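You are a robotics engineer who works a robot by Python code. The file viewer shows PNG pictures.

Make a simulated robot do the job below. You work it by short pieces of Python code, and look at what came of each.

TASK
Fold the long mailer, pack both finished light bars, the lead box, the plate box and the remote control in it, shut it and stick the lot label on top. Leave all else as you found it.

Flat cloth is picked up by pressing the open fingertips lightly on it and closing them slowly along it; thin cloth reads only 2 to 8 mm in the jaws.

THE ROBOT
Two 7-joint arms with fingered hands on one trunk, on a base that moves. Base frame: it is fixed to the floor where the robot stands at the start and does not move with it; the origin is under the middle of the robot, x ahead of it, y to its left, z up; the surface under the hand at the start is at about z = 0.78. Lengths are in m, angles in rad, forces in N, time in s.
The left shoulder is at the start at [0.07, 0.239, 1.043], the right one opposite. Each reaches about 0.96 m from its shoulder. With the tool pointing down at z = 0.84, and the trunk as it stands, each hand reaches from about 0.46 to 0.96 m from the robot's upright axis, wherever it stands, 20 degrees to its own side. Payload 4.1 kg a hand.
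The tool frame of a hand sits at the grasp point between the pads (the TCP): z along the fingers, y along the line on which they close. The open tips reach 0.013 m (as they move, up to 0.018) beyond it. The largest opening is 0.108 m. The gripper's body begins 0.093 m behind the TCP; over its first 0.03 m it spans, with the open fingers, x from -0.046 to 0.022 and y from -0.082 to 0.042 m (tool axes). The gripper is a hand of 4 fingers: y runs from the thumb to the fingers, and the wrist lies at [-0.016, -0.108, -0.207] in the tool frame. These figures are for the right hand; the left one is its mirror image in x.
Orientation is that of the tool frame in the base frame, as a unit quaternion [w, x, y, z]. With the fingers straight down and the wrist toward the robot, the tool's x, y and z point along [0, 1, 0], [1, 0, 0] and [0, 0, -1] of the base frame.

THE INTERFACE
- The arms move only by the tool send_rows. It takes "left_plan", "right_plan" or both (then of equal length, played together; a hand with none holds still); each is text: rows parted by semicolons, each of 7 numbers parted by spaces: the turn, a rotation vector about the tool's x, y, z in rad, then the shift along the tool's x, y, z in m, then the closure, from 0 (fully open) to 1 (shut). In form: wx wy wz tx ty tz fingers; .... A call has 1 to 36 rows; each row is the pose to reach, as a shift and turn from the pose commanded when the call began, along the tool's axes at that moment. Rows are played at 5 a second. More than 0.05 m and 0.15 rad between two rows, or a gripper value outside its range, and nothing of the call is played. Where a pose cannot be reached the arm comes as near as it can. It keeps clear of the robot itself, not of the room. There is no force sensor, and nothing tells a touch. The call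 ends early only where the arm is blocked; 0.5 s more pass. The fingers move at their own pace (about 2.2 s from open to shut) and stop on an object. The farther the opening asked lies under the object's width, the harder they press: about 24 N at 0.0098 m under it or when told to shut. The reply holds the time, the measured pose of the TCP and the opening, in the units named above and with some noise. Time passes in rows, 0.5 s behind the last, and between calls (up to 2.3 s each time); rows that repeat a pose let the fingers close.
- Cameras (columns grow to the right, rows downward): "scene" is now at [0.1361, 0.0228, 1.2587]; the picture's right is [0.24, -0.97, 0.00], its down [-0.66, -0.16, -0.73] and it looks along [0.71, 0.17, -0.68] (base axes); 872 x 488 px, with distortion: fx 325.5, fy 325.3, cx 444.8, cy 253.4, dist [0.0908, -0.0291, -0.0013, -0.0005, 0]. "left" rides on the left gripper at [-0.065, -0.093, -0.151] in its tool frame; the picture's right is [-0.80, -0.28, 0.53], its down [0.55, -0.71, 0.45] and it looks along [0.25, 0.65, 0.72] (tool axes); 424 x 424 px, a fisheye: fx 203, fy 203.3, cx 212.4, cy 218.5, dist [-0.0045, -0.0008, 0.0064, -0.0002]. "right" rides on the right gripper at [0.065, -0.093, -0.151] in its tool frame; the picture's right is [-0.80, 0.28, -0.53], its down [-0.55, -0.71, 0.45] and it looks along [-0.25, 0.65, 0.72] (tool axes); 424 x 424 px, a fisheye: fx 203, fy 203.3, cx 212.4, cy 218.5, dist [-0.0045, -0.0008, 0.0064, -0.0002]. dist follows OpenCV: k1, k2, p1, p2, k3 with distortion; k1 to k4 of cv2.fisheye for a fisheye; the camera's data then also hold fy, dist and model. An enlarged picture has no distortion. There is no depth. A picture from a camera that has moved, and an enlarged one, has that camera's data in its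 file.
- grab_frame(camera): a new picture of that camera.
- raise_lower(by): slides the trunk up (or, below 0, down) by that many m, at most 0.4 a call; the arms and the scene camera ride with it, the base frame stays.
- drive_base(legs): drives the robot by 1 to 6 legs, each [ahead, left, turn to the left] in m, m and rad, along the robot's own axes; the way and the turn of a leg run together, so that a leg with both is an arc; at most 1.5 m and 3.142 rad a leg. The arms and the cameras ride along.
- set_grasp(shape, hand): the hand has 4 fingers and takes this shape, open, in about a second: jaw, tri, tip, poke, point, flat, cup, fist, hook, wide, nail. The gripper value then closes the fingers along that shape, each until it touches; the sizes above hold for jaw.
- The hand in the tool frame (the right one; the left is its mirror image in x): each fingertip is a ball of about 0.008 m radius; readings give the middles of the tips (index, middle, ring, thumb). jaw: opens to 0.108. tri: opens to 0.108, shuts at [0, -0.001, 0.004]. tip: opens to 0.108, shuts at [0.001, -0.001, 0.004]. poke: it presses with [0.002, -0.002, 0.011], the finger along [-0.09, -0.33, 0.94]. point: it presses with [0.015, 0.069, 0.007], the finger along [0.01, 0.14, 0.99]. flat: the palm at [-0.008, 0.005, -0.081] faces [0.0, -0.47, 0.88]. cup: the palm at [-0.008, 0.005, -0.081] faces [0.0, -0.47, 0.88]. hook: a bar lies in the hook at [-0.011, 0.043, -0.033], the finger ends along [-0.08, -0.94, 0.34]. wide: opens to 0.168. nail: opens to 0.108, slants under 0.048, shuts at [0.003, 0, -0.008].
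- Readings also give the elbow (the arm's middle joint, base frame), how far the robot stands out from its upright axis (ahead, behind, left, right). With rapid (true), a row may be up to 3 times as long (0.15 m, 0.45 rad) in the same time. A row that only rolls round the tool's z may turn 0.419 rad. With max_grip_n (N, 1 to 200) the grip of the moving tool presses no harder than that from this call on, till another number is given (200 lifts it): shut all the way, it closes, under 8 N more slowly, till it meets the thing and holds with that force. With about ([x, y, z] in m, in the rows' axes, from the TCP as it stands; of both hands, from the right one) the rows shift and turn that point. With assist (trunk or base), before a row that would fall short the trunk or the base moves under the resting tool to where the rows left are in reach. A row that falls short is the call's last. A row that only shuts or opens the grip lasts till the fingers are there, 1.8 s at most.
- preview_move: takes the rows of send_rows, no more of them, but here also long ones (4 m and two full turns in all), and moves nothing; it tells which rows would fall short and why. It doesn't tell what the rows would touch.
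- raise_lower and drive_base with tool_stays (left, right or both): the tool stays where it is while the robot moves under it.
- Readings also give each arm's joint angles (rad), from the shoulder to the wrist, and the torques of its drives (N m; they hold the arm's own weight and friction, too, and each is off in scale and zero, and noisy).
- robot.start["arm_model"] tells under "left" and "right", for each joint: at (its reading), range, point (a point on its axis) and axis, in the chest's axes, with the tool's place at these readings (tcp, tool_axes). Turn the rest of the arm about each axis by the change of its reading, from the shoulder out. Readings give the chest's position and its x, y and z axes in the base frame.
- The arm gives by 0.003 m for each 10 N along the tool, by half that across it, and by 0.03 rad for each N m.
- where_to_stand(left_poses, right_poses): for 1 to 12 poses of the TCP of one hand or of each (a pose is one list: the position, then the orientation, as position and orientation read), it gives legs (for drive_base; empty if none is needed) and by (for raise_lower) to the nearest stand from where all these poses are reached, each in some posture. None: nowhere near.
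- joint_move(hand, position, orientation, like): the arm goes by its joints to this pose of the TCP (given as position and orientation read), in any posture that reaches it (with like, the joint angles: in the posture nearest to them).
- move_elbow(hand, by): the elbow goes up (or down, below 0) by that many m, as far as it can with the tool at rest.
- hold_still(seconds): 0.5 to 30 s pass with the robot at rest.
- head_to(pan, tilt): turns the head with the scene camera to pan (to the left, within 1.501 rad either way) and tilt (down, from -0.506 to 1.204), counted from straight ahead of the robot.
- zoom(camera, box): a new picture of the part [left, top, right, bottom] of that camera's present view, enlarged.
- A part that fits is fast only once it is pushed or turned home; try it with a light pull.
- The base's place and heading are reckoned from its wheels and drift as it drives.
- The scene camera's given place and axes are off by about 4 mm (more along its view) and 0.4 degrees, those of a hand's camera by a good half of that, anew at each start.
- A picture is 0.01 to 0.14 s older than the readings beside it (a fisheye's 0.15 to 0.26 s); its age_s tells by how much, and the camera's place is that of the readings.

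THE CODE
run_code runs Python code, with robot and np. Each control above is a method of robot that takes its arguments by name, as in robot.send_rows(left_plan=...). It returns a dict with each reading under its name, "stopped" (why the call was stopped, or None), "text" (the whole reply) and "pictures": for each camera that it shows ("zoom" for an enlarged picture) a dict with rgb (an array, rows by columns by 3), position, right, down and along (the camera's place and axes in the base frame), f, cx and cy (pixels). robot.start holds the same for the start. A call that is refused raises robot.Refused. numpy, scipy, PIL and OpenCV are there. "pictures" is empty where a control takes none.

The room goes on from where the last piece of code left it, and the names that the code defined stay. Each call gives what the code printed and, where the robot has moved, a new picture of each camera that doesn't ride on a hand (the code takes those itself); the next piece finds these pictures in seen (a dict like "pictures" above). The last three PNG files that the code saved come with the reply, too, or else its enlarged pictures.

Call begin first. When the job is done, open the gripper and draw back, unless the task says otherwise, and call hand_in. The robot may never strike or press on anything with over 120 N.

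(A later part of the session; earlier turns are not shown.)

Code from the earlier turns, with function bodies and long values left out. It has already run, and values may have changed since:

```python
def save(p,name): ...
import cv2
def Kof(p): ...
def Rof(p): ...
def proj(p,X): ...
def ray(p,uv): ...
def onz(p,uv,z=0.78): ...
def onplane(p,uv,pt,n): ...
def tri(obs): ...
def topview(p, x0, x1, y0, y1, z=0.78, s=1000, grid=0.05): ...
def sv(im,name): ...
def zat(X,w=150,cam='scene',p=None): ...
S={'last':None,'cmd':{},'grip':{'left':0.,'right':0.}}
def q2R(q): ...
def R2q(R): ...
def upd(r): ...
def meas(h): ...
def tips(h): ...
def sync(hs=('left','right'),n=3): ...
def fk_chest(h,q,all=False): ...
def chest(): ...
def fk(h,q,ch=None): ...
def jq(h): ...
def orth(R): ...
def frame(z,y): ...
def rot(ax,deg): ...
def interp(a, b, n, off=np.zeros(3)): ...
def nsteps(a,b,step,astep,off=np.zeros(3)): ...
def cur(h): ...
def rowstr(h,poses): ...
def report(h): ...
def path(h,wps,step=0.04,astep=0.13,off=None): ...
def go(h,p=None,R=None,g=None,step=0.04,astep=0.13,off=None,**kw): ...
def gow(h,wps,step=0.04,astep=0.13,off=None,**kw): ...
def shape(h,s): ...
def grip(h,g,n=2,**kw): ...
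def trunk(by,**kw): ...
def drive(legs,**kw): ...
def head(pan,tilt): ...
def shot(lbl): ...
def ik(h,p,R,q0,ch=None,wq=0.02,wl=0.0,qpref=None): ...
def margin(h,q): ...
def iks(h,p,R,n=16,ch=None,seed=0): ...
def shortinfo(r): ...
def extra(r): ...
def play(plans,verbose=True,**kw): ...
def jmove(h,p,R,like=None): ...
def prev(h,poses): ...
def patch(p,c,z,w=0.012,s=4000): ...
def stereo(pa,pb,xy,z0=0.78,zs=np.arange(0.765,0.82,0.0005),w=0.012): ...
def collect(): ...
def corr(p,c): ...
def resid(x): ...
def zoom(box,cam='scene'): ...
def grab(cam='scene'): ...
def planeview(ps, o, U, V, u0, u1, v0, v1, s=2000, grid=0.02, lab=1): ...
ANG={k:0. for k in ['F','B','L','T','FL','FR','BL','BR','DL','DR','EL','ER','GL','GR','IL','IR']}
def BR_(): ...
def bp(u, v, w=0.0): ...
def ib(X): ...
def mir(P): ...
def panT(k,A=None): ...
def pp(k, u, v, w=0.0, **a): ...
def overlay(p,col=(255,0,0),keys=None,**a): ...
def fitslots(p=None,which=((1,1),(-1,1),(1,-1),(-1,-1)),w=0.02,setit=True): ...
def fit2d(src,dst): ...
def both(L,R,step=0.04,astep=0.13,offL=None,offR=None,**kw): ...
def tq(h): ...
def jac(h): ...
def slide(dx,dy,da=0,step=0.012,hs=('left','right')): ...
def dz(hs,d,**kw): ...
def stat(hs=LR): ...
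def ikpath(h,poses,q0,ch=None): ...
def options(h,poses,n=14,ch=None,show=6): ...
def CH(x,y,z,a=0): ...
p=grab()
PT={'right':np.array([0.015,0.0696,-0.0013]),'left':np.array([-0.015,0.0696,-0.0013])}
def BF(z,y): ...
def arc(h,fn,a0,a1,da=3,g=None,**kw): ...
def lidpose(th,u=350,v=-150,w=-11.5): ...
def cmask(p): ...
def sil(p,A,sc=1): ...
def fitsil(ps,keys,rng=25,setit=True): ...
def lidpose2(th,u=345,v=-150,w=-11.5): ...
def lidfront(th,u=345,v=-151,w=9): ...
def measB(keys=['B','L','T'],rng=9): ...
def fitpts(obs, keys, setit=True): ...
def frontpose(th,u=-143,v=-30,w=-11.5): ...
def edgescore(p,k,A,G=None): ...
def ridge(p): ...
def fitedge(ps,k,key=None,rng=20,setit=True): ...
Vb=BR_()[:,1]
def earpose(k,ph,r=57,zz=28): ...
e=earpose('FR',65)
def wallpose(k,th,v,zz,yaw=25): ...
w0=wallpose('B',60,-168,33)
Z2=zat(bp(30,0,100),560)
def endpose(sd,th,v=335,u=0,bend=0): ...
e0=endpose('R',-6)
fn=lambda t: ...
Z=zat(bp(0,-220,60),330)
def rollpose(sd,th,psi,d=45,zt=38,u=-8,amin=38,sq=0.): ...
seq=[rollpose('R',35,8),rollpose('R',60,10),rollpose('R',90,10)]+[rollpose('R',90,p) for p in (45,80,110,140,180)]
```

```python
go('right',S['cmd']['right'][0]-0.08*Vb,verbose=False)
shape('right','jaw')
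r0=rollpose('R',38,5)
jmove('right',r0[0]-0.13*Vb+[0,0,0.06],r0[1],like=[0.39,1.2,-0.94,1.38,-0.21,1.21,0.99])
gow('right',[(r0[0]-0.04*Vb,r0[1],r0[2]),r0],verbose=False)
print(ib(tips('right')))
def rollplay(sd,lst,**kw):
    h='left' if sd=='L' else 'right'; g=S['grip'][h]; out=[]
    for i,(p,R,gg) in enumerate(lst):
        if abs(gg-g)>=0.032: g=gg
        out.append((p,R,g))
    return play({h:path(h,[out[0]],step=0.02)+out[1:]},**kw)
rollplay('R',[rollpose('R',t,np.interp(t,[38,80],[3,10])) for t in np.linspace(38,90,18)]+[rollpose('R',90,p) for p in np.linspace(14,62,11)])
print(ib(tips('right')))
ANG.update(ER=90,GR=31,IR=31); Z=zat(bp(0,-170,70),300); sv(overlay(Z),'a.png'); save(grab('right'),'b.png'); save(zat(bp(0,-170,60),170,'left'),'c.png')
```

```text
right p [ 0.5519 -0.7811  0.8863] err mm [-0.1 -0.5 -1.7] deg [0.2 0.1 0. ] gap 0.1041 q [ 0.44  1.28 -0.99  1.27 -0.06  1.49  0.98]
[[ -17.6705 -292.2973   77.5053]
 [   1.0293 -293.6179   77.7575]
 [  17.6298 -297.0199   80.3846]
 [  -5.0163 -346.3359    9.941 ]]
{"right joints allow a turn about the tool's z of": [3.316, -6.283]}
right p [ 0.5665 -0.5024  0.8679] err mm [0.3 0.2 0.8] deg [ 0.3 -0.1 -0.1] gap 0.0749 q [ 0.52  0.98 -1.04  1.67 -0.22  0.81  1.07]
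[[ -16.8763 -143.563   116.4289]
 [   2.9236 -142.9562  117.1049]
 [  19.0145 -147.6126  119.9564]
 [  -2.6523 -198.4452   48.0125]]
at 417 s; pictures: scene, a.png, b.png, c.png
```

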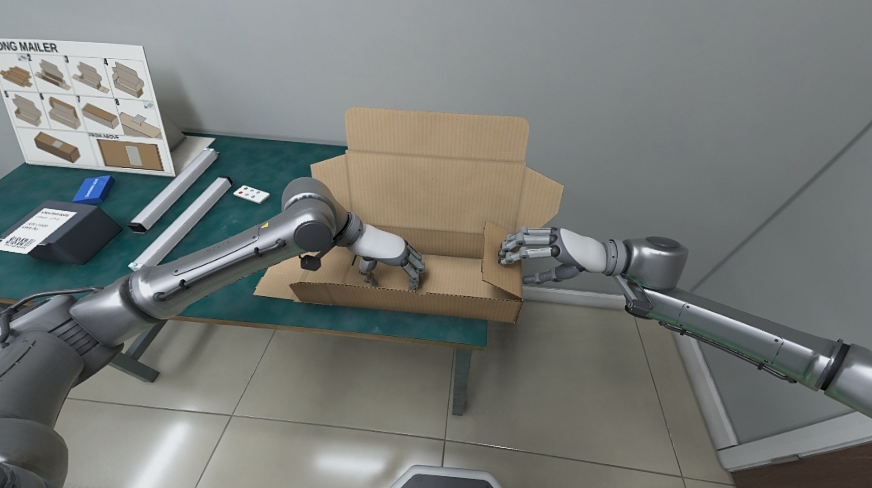

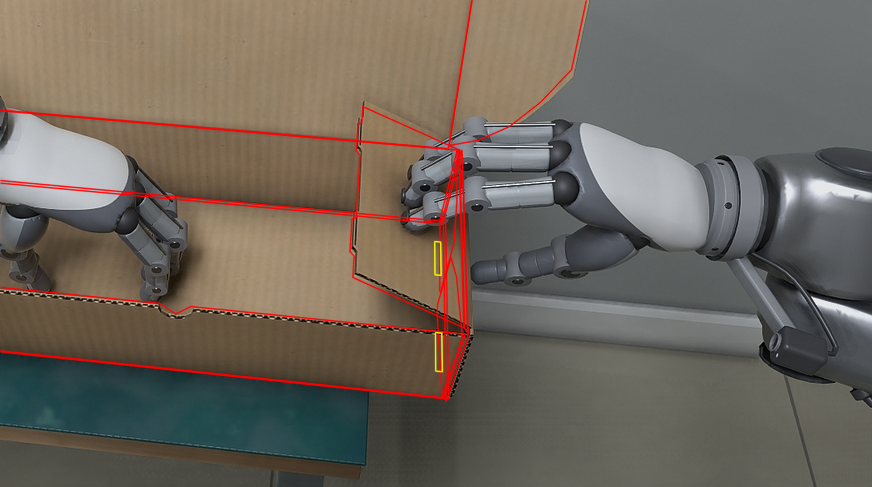

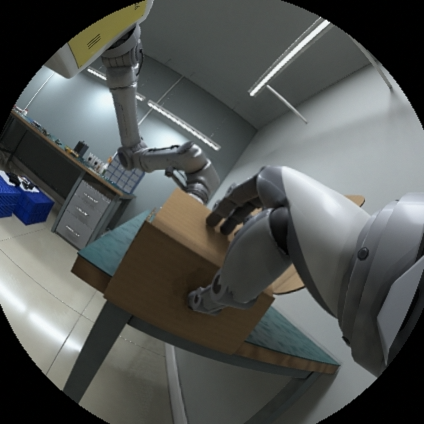

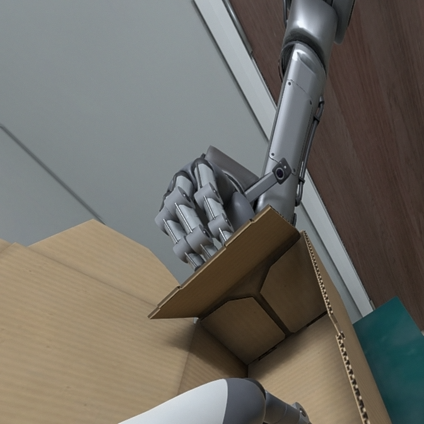

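```python
rollplay('R',[rollpose('R',90,p) for p in np.linspace(62,120,20)],max_grip_n=20)
print(ib(tips('right')))
ANG.update(ER=90,GR=60,IR=60); Z=zat(bp(0,-150,60),260); sv(overlay(Z),'a.png'); save(Z,'b.png'); save(zat(bp(0,-170,50),170,'left'),'c.png')
```

```text
{"right joints allow a turn about the tool's z of": [2.967, -6.283]}
right p [ 0.5675 -0.4944  0.8401] err mm [ 0.9 -1.3 -0.2] deg [ 0.2 -0.1  0. ] gap 0.0469 q [ 0.83  1.08 -1.34  1.77 -0.48  0.54  1.4 ]
[[ -15.8173 -136.3245   67.8788]
 [   2.8814 -135.3876   68.3055]
 [  20.1808 -141.1158   71.661 ]
 [  -4.031  -192.7175   39.2816]]
at 422 s; pictures: scene, a.png, b.png, c.png
```

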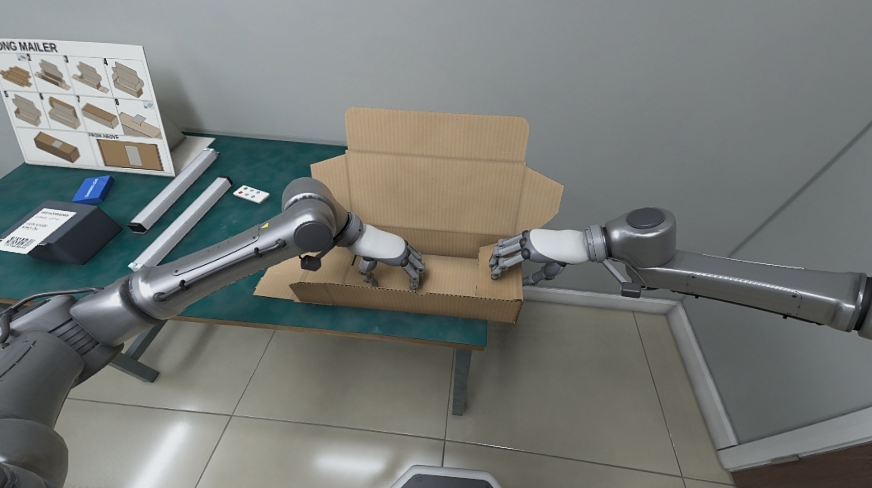

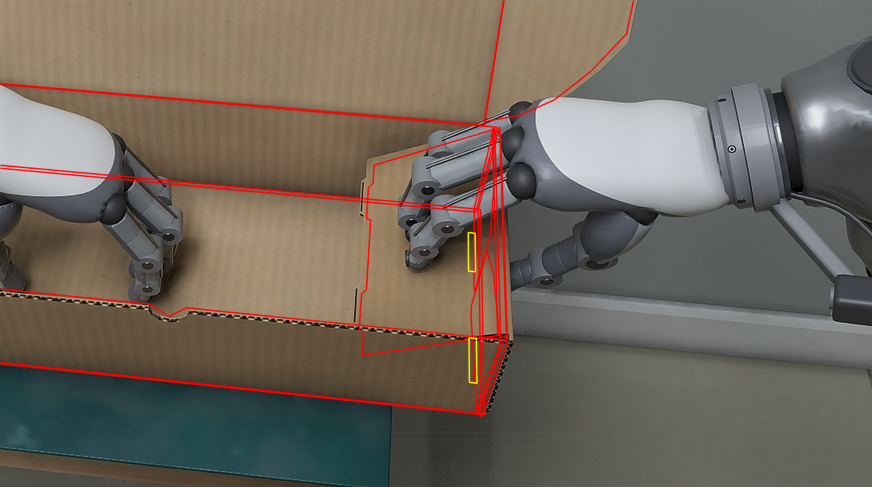

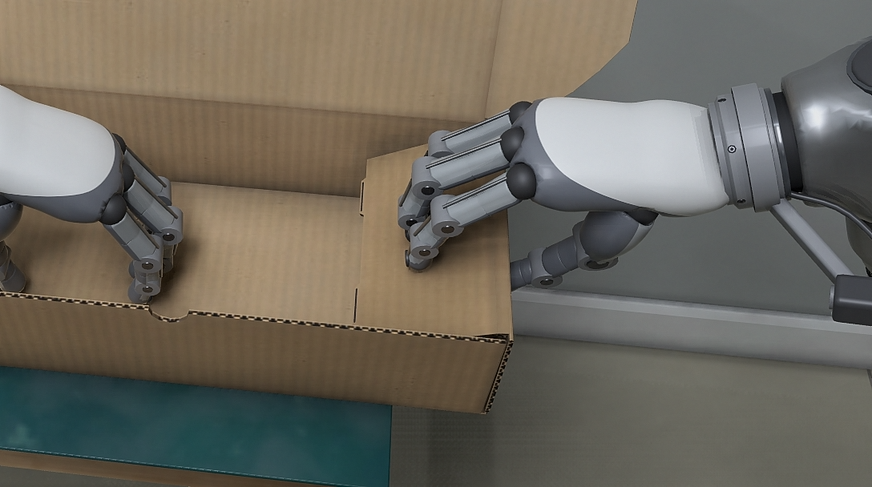

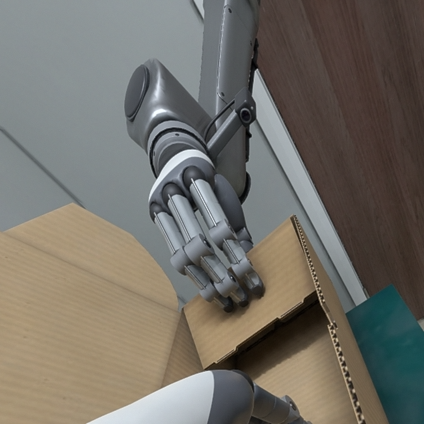

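```python
rollplay('R',[rollpose('R',90,p) for p in np.linspace(120,160,14)])
print(ib(tips('right')))
save(zat(bp(0,-170,30),130,'left'),'a.png')
rollplay('R',[rollpose('R',90,p) for p in np.linspace(160,180,8)])
grip('right',1.0,n=4)
print(ib(tips('right')))
ANG.update(ER=90,GR=90,IR=90); Z=zat(bp(0,-150,50),220); save(Z,'b.png'); save(zat(bp(0,-170,30),130,'left'),'c.png')
```

```text
{"right joints allow a turn about the tool's z of": [2.793, -6.283]}
right p [ 0.5663 -0.5021  0.8267] err mm [ 0.1 -0.9 -0.6] deg [ 0.1 -0.2  0.1] gap 0.0278 q [ 1.27  1.07 -1.78  1.8  -0.75  0.41  1.83]
[[ -15.6291 -156.0088   43.6647]
 [   2.1675 -154.3116   43.44  ]
 [  18.658  -154.506    47.2879]
 [  -7.7321 -191.7761   39.6428]]
{"right joints allow a turn about the tool's z of": [0.524, -6.283]}
right p [ 0.5678 -0.5026  0.8265] err mm [1.9 5.3 2.8] deg [ 0.6  0.  -0.1] gap 0.0227 q [ 1.52  0.98 -2.01  1.79 -0.86  0.39  2.08]
{"right joints allow a turn about the tool's z of": [0.524, -6.283]}
right p [ 0.5676 -0.5027  0.8265] err mm [1.7 5.2 2.8] deg [ 0.6  0.  -0.1] gap 0.0226 q [ 1.52  0.98 -2.01  1.79 -0.86  0.39  2.08]
[[ -15.4394 -158.3654   39.437 ]
 [   1.9642 -156.0479   40.2125]
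 [  19.7649 -157.7819   44.1859]
 [  -6.7794 -190.3582   42.6706]]
at 429 s; pictures: scene, a.png, b.png, c.png
```

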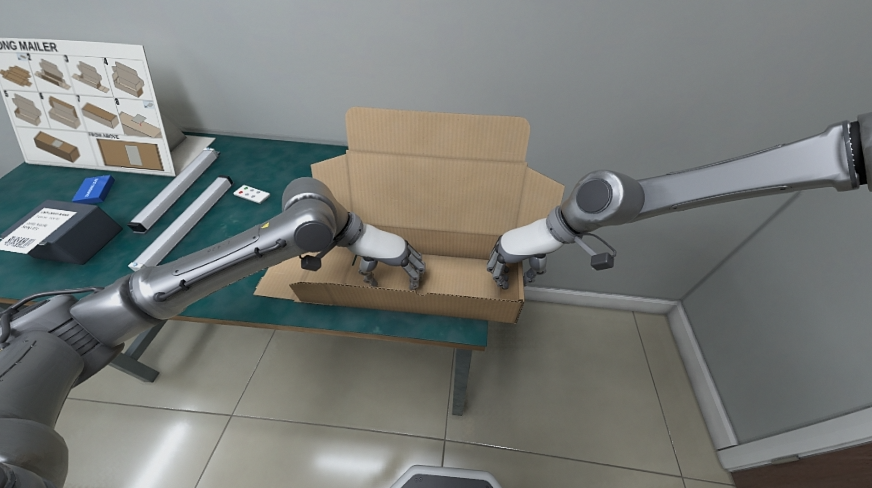

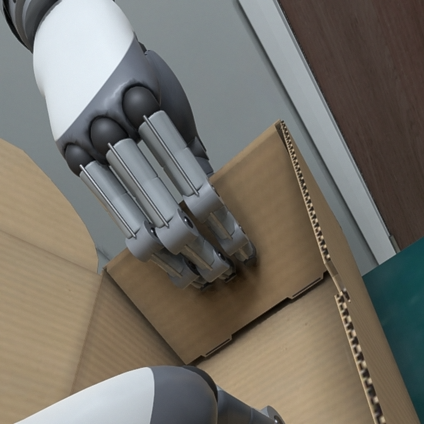

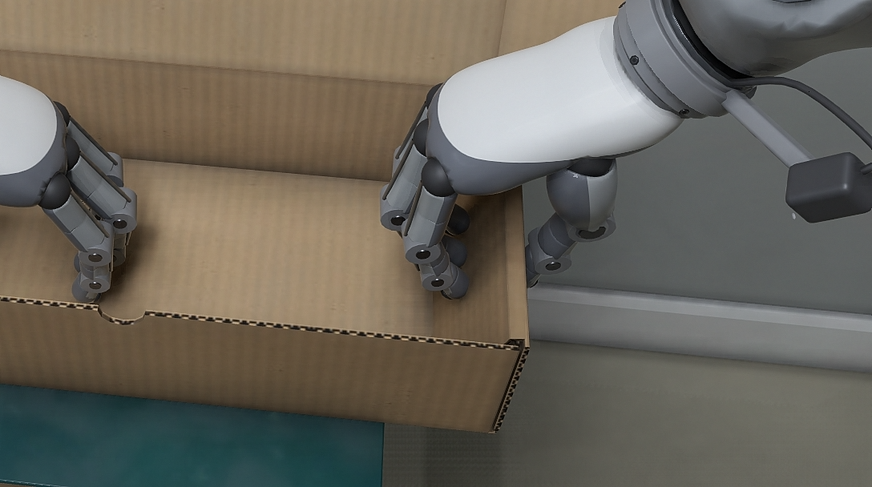

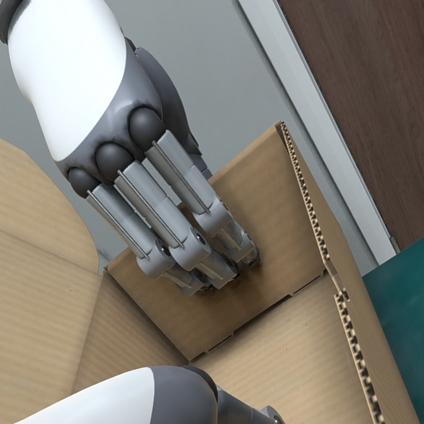

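```python
Zl=zat(bp(0,-165,5),70,'left'); 
sv(cv2.resize(Zl['rgb'],None,fx=2,fy=2,interpolation=cv2.INTER_CUBIC),'a.png')
sv(cv2.resize(overlay(Zl,keys=['floor','F','B','IR','ER']),None,fx=2,fy=2,interpolation=cv2.INTER_CUBIC),'b.png')
Z=zat(bp(0,-170,50),120); sv(np.clip(Z['rgb'].astype(float)*1.5,0,255).astype(np.uint8),'c.png')
print(tq('right'))
```

```text
[16.75  6.47  3.4  -0.59 -0.28  1.4  -0.06]
at 429 s; pictures: a.png, b.png, c.png
```

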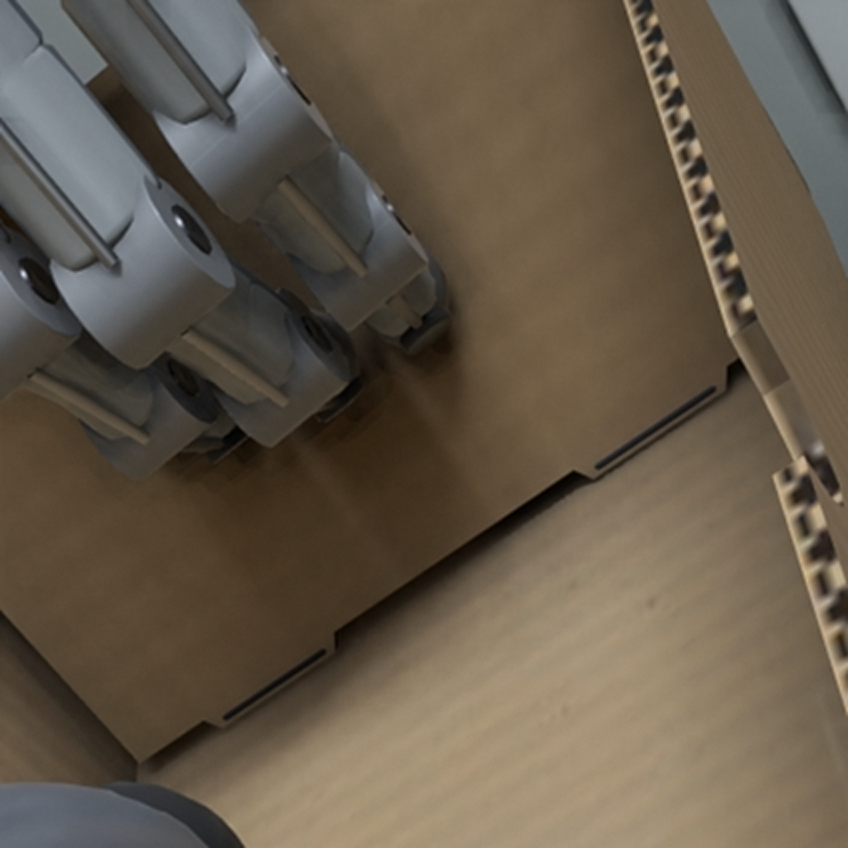

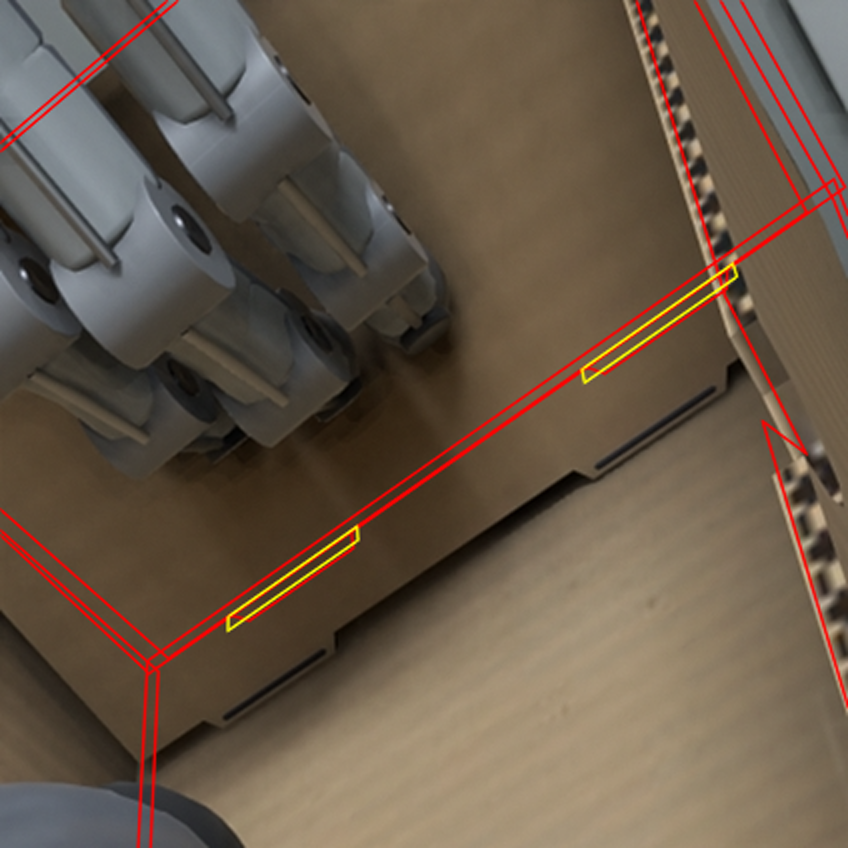

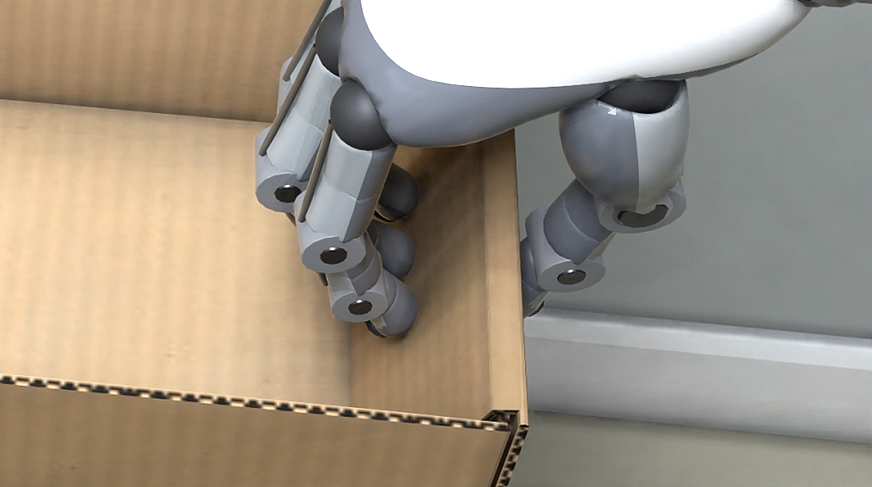

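```python
def Rend(sd,al):
    s_=1 if sd=='L' else -1; a=np.radians(al)
    return BF([0,-s_*np.cos(a),-np.sin(a)],[0,-s_*np.sin(a),np.cos(a)])
gow('right',[(bp(-8,-170,42),Rend('R',90),0.66)]*1,step=0.004,verbose=False,max_grip_n=200)
grip('right',0.62,n=2,verbose=False)
go('right',bp(-8,-169,21),Rend('R',92),step=0.004)
print(ib(tips('right')))
grip('right',1.0,n=5)
print(ib(tips('right')))
def big(p,f=2): return cv2.resize(p['rgb'],None,fx=f,fy=f,interpolation=cv2.INTER_CUBIC)
sv(big(zat(bp(0,-165,25),100,'left')),'a.png')
Z=zat(bp(0,-170,50),160); sv(np.clip(Z['rgb'].astype(float)*1.3,0,255).astype(np.uint8),'b.png')
```

```text
{"right joints allow a turn about the tool's z of": [0.524, -6.283]}
right p [ 0.5654 -0.496   0.803 ] err mm [-1.   1.3 -1. ] deg [ 0.2  0.1 -0.1] gap 0.0408 q [ 1.46  0.95 -2.    1.77 -0.86  0.35  2.06]
[[ -17.866  -139.9835   14.1194]
 [  -0.1641 -139.8581   15.5948]
 [  18.0417 -138.5666   19.1333]
 [  -6.9331 -196.5883   18.421 ]]
{"right joints allow a turn about the tool's z of": [0.524, -6.283]}
right p [ 0.5667 -0.4997  0.8018] err mm [ 0.3 -2.4 -2.2] deg [ 0.2  0.1 -0.1] gap 0.0259 q [ 1.46  0.96 -2.    1.77 -0.86  0.36  2.05]
[[ -15.4886 -152.4453   15.2023]
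 [   2.2121 -152.1584   15.4719]
 [  20.1163 -152.2627   19.1555]
 [  -6.4346 -190.702    17.5176]]
at 434 s; pictures: scene, a.png, b.png
```

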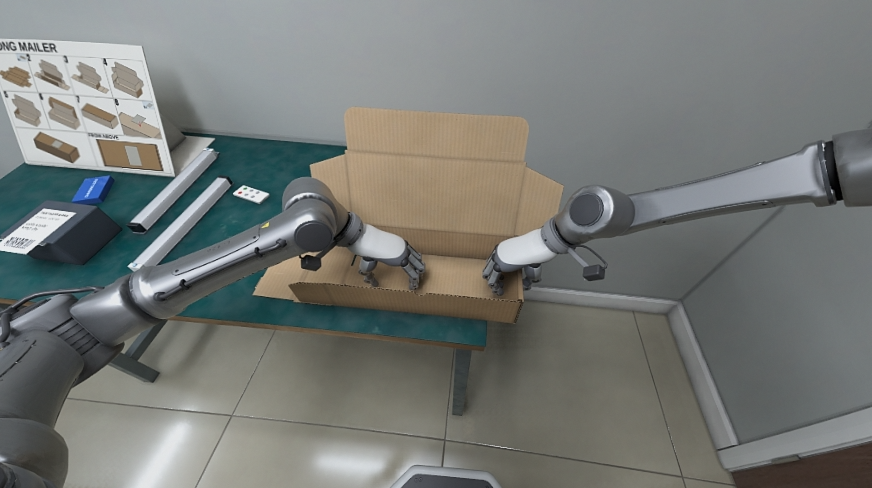

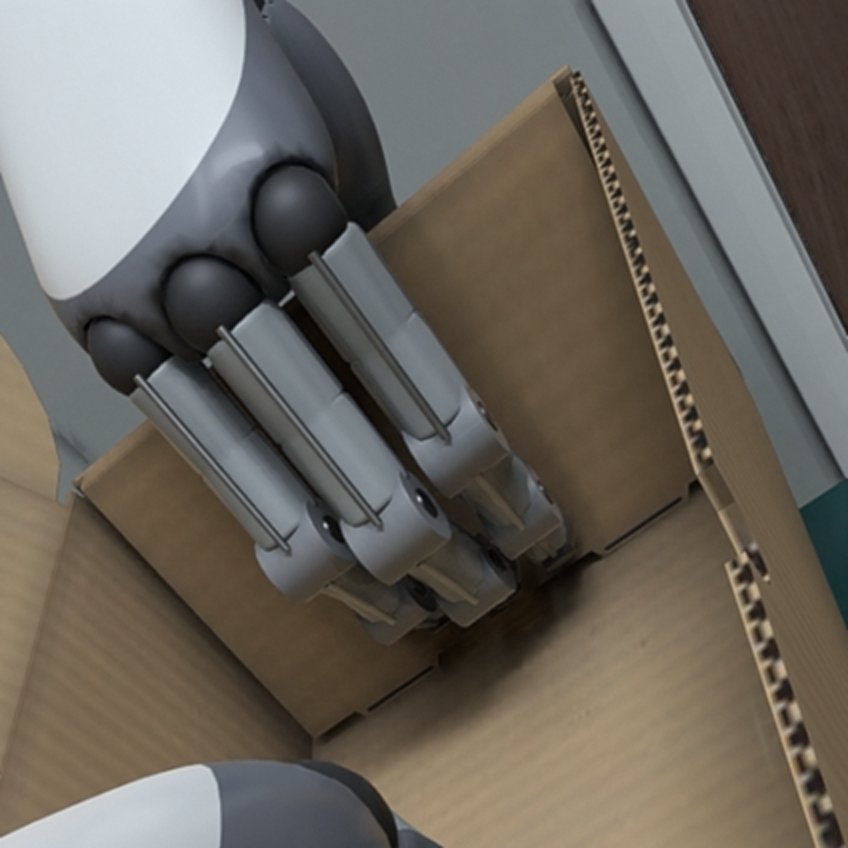

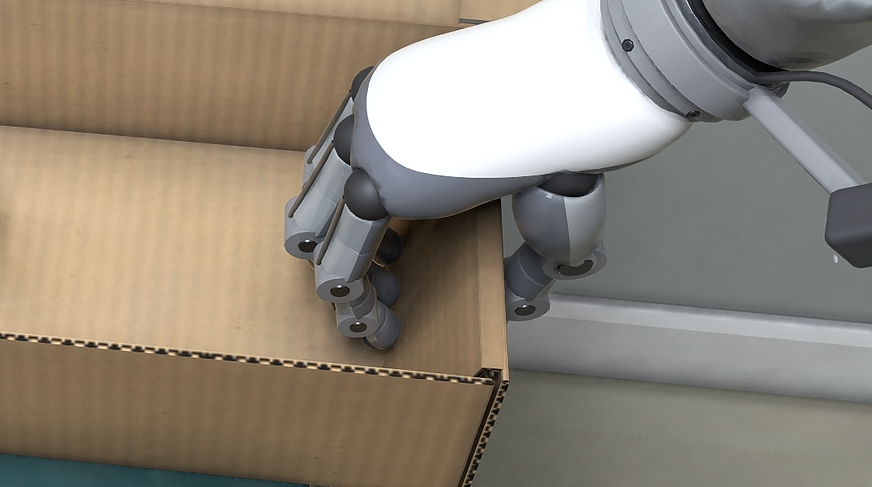

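```python
for al in (86,80,74):
    go('right',bp(-8,-172,21),Rend('R',al),astep=0.03,verbose=False)
    print(al,'gap',S['last']['right_finger_gap'],np.round(ib(tips('right'))[:,1:].ravel(),1),np.round((meas('right')[0]-S['cmd']['right'][0])*1000,1))
sv(big(zat(bp(0,-165,25),100,'left')),'a.png')
Z=zat(bp(0,-170,50),160); sv(np.clip(Z['rgb'].astype(float)*1.3,0,255).astype(np.uint8),'b.png')
```

```text
86 gap 0.0258 [-155.    17.  -155.    18.3 -155.1   21.2 -189.6   16. ] [ 0.8 -2.2 -2.2]
80 gap 0.0227 [-159.6   20.8 -159.1   20.6 -158.9   24.7 -191.8   15.8] [ 0.9 -4.2 -0.3]
74 gap 0.0222 [-162.1   22.2 -161.4   23.  -159.6   26.7 -190.6   15.7] [ 0.3 -4.6  0. ]
at 438 s; pictures: scene, a.png, b.png
```

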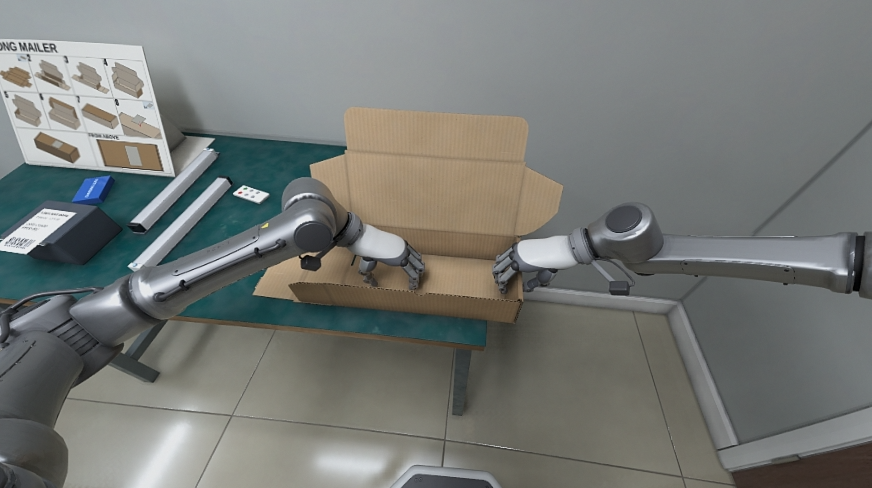

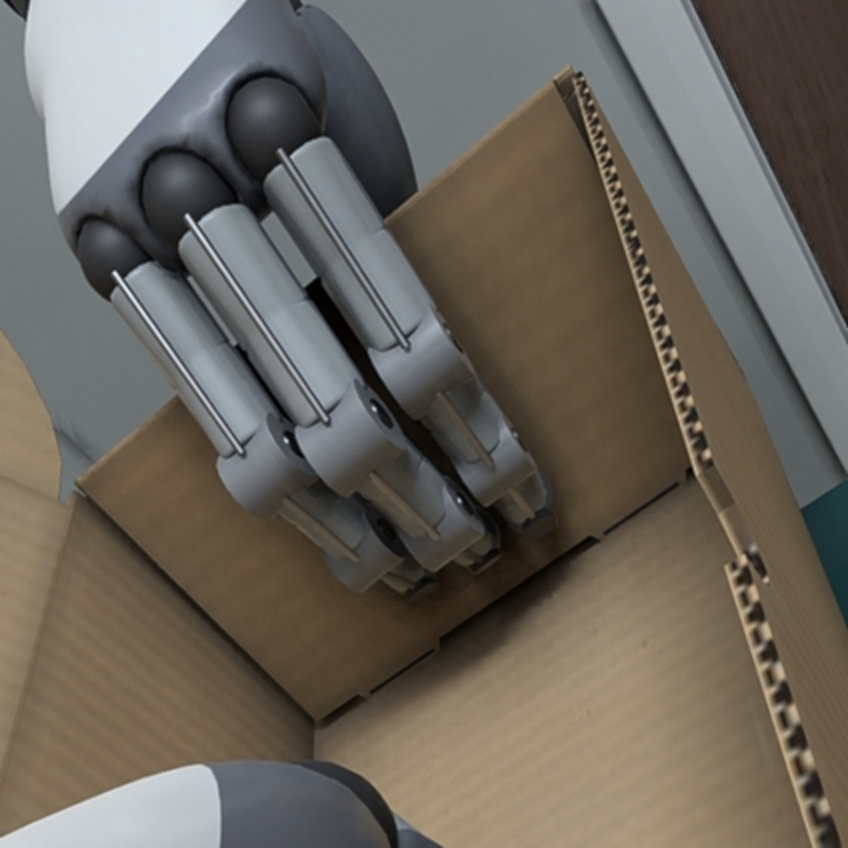

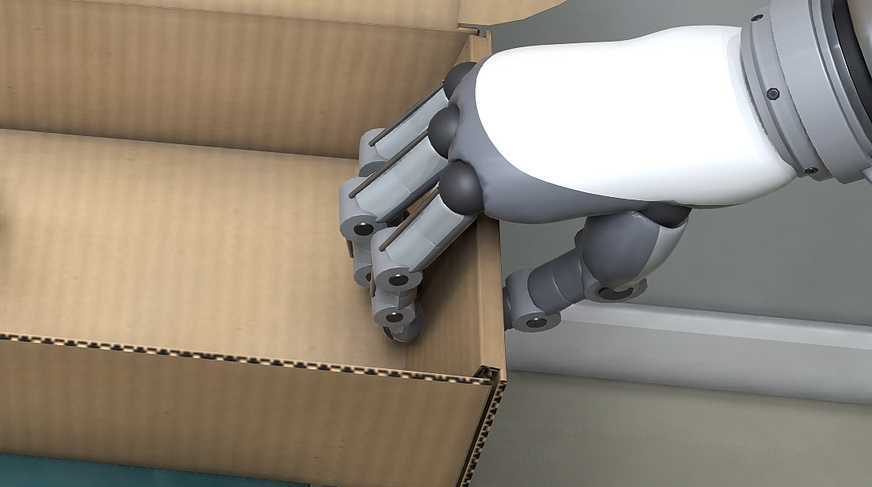

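```python
def tipsrep(h,lbl=''):
    print(lbl,'gap',S['last'][h+'_finger_gap'],np.round(ib(tips(h))[:,1:].ravel(),1),np.round((meas(h)[0]-S['cmd'][h][0])*1000,1))
for al,v,z in ((82,-176,20),(90,-177,19),(82,-178,20),(74,-179,21)):
    go('right',bp(-8,v,z),Rend('R',al),astep=0.04,verbose=False); tipsrep('right',al)
sv(big(zat(bp(0,-165,25),100,'left')),'a.png')
Z=zat(bp(0,-170,50),160); sv(np.clip(Z['rgb'].astype(float)*1.3,0,255).astype(np.uint8),'b.png')
```

```text
82 gap 0.0199 [-161.1   19.5 -161.5   21.4 -160.1   24.8 -191.6   17.8] [ 0.4 -0.8  1.2]
90 gap 0.0187 [-162.3   16.9 -160.9   18.7 -161.5   22.8 -191.2   19. ] [1.1 0.9 1.4]
82 gap 0.0176 [-164.4   19.1 -162.8   21.  -164.1   25.  -190.9   17.8] [ 1.9 -0.5  0.8]
74 gap 0.0144 [-170.    20.7 -169.    22.  -168.1   25.7 -190.9   16.5] [ 0.9 -2.7 -0.9]
at 444 s; pictures: scene, a.png, b.png
```

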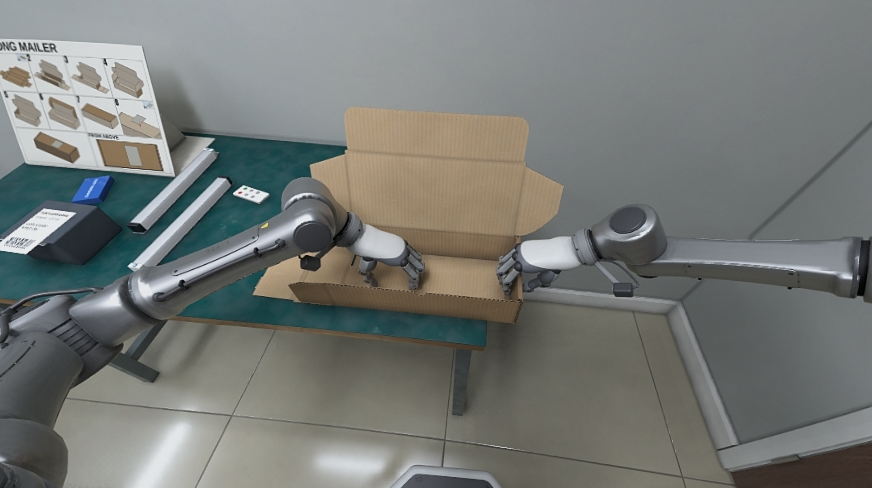

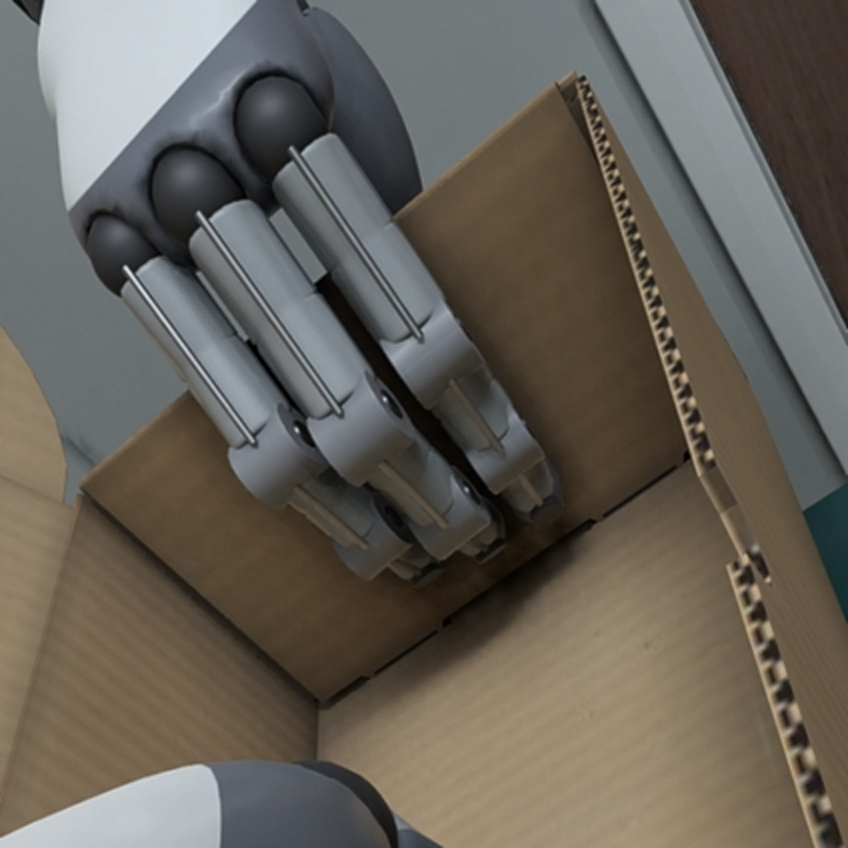

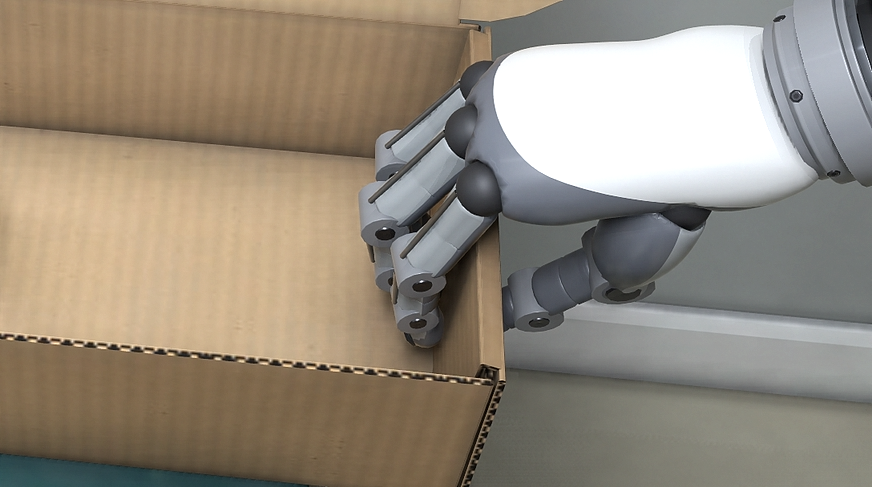

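```python
for al,v,z in ((82,-180,20),(90,-180,19),(82,-181,20),(74,-181,21),(82,-180,20),(90,-180,19)):
    go('right',bp(-8,v,z),Rend('R',al),astep=0.04,verbose=False); tipsrep('right',al)
Zl=zat(bp(0,-172,8),70,'left')
sv(big(Zl),'a.png'); sv(cv2.resize(overlay(Zl,keys=['floor','F','B']),None,fx=2,fy=2,interpolation=cv2.INTER_CUBIC),'c.png')
Z=zat(bp(0,-170,50),160); sv(np.clip(Z['rgb'].astype(float)*1.3,0,255).astype(np.uint8),'b.png')
```

```text
82 gap 0.0129 [-170.9   19.5 -170.8   20.8 -169.7   24.  -190.7   18.2] [ 0.6 -2.3  0.5]
90 gap 0.0118 [-170.6   17.9 -170.7   17.8 -169.6   22.2 -190.4   19.3] [ 0.7 -1.8  1.4]
82 gap 0.0113 [-171.3   19.5 -171.2   19.4 -170.1   24.6 -191.    18.2] [ 0.3 -1.6  0.5]
74 gap 0.0107 [-171.    19.7 -169.8   19.3 -169.6   23.5 -190.4   15.8] [ 0.4 -1.4 -1.8]
82 gap 0.0108 [-171.    18.6 -171.2   19.  -171.    22.1 -190.8   17.3] [ 1.9 -2.5 -0.4]
90 gap 0.0107 [-170.3   16.1 -170.5   17.  -169.8   21.  -190.8   17.1] [ 0.2 -0.5  0.2]
at 452 s; pictures: scene, a.png, c.png, b.png
```

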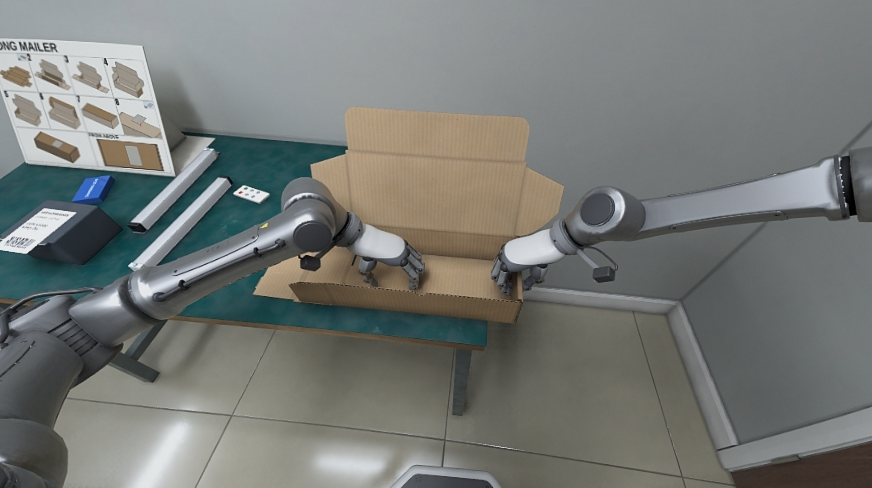

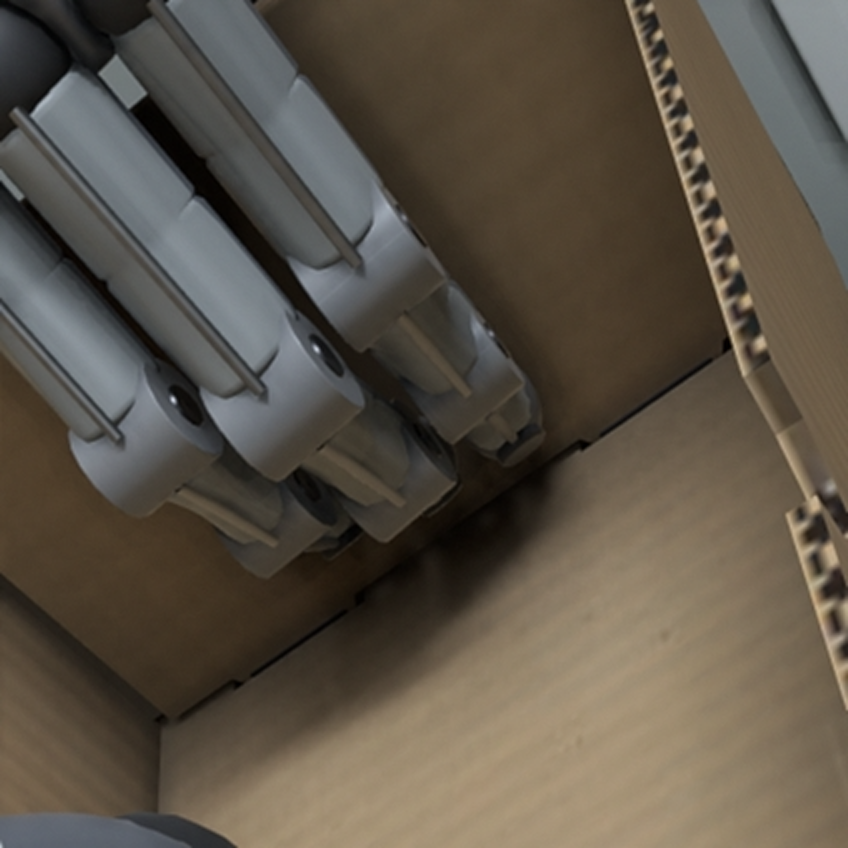

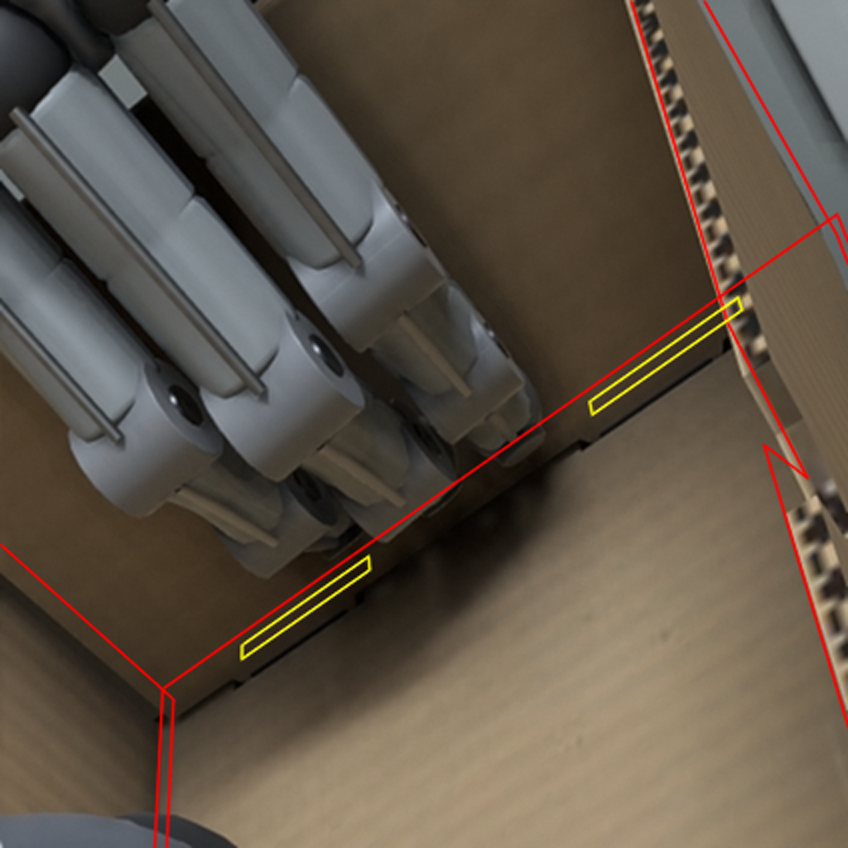

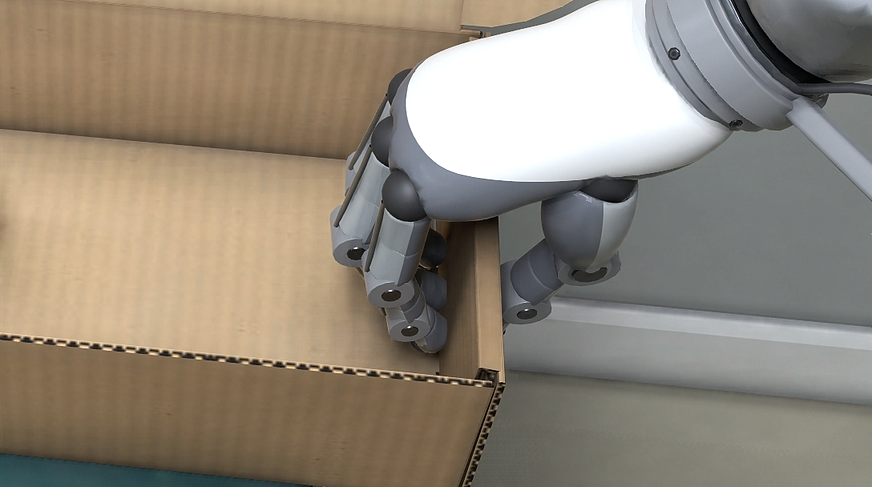

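```python
grip('right',0.65,n=3,verbose=False)
gow('right',[(bp(-8,-180,110),Rend('R',90)),(bp(-8,-290,130),Rend('R',70))],step=0.02,verbose=False)
Z=zat(bp(0,-170,40),130); fitedge(Z,'F',rng=6)
sv(np.clip(Z['rgb'].astype(float)*1.3,0,255).astype(np.uint8),'a.png'); sv(overlay(Z,keys=['floor','F','B','ER','GR','IR']),'b.png')
Zl=zat(bp(0,-172,25),90,'left'); sv(big(Zl),'c.png')
```

```text
F 88.5 score 5.7 median 0.3
at 456 s; pictures: scene, a.png, b.png, c.png
```

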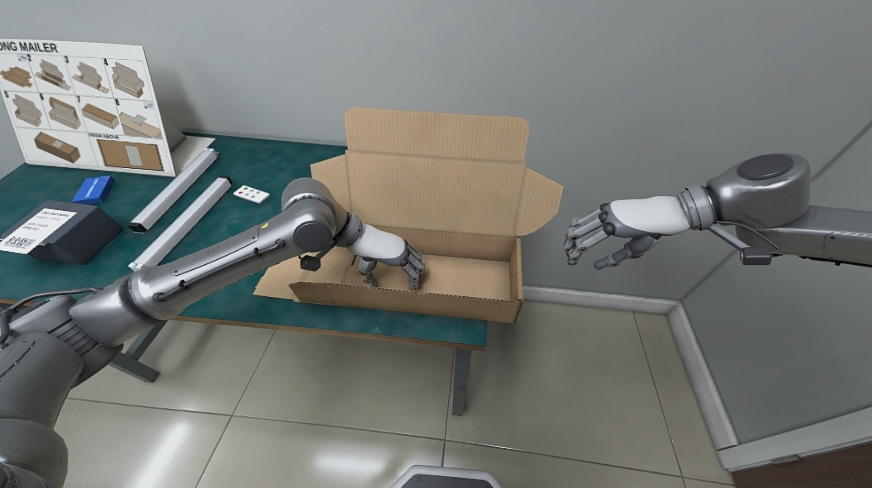

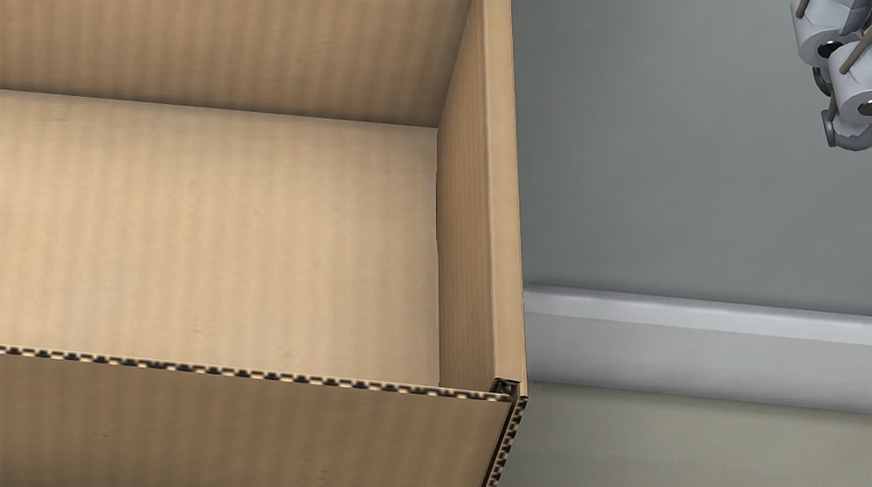

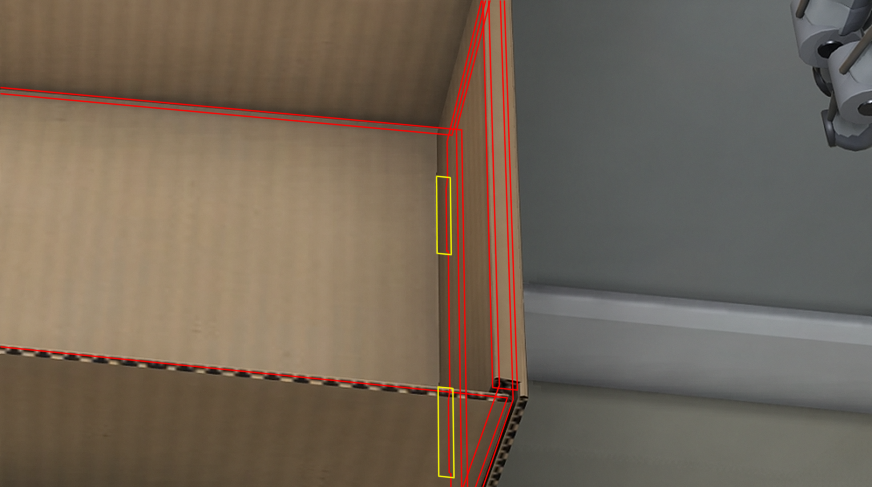

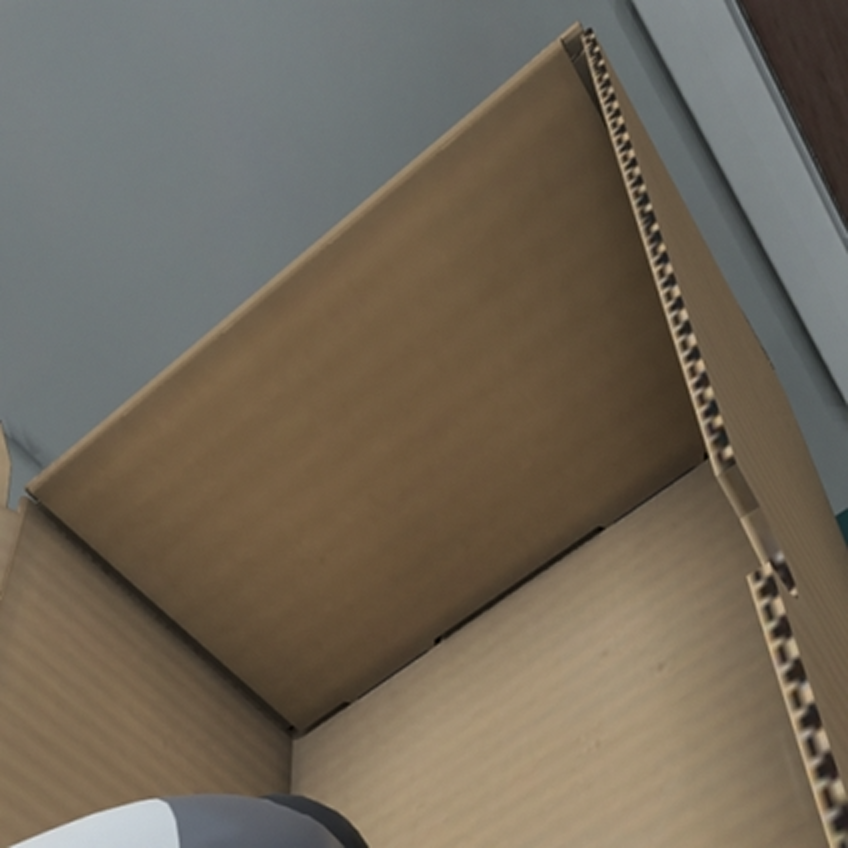

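```python
ANG.update(ER=88.5,F=89)
gow('right',[(bp(0,-300,60),Rend('R',40)),(bp(40,-275,-45),Rend('R',5))],verbose=True)
p=grab('right'); save(p,'a.png')
Zr=zat(bp(0,-177,-3),120,'right',p=p); sv(np.clip(big(Zr).astype(float)*1.5,0,255).astype(np.uint8),'b.png')
```

```text
STOPPED: None {'right hand out of reach, approached as far as the arm can': 'row 10 (row 10: joint 6 at its end (1 is at the shoulder); short by 0.009 m and 0.052 rad)', "right joints allow a turn about the tool's z of": [2.967, 0.0]}
right p [ 0.6074 -0.6071  0.7434] err mm [-1.6 -1.5  5.4] deg [-2.5  0.   0.1] gap 0.0367 q [ 0.64  0.44 -1.52  0.31  0.5   2.01  0.72]
Traceback (most recent call last):
  File "code65", line 3, in <module>
    gow('right',[(bp(0,-300,60),Rend('R',40)),(bp(40,-275,-45),Rend('R',5))],verbose=True)
    ~~~^^^^^^^^^^^^^^^^^^^^^^^^^^^^^^^^^^^^^^^^^^^^^^^^^^^^^^^^^^^^^^^^^^^^^^^^^^^^^^^^^^^
  File "code8", line 87, in gow
    return play({h:path(h,wps,step,astep,off)},**kw)
  File "code10", line 40, in play
    raise RuntimeError('move fell short')
RuntimeError: move fell short
at 459 s; pictures: scene
```

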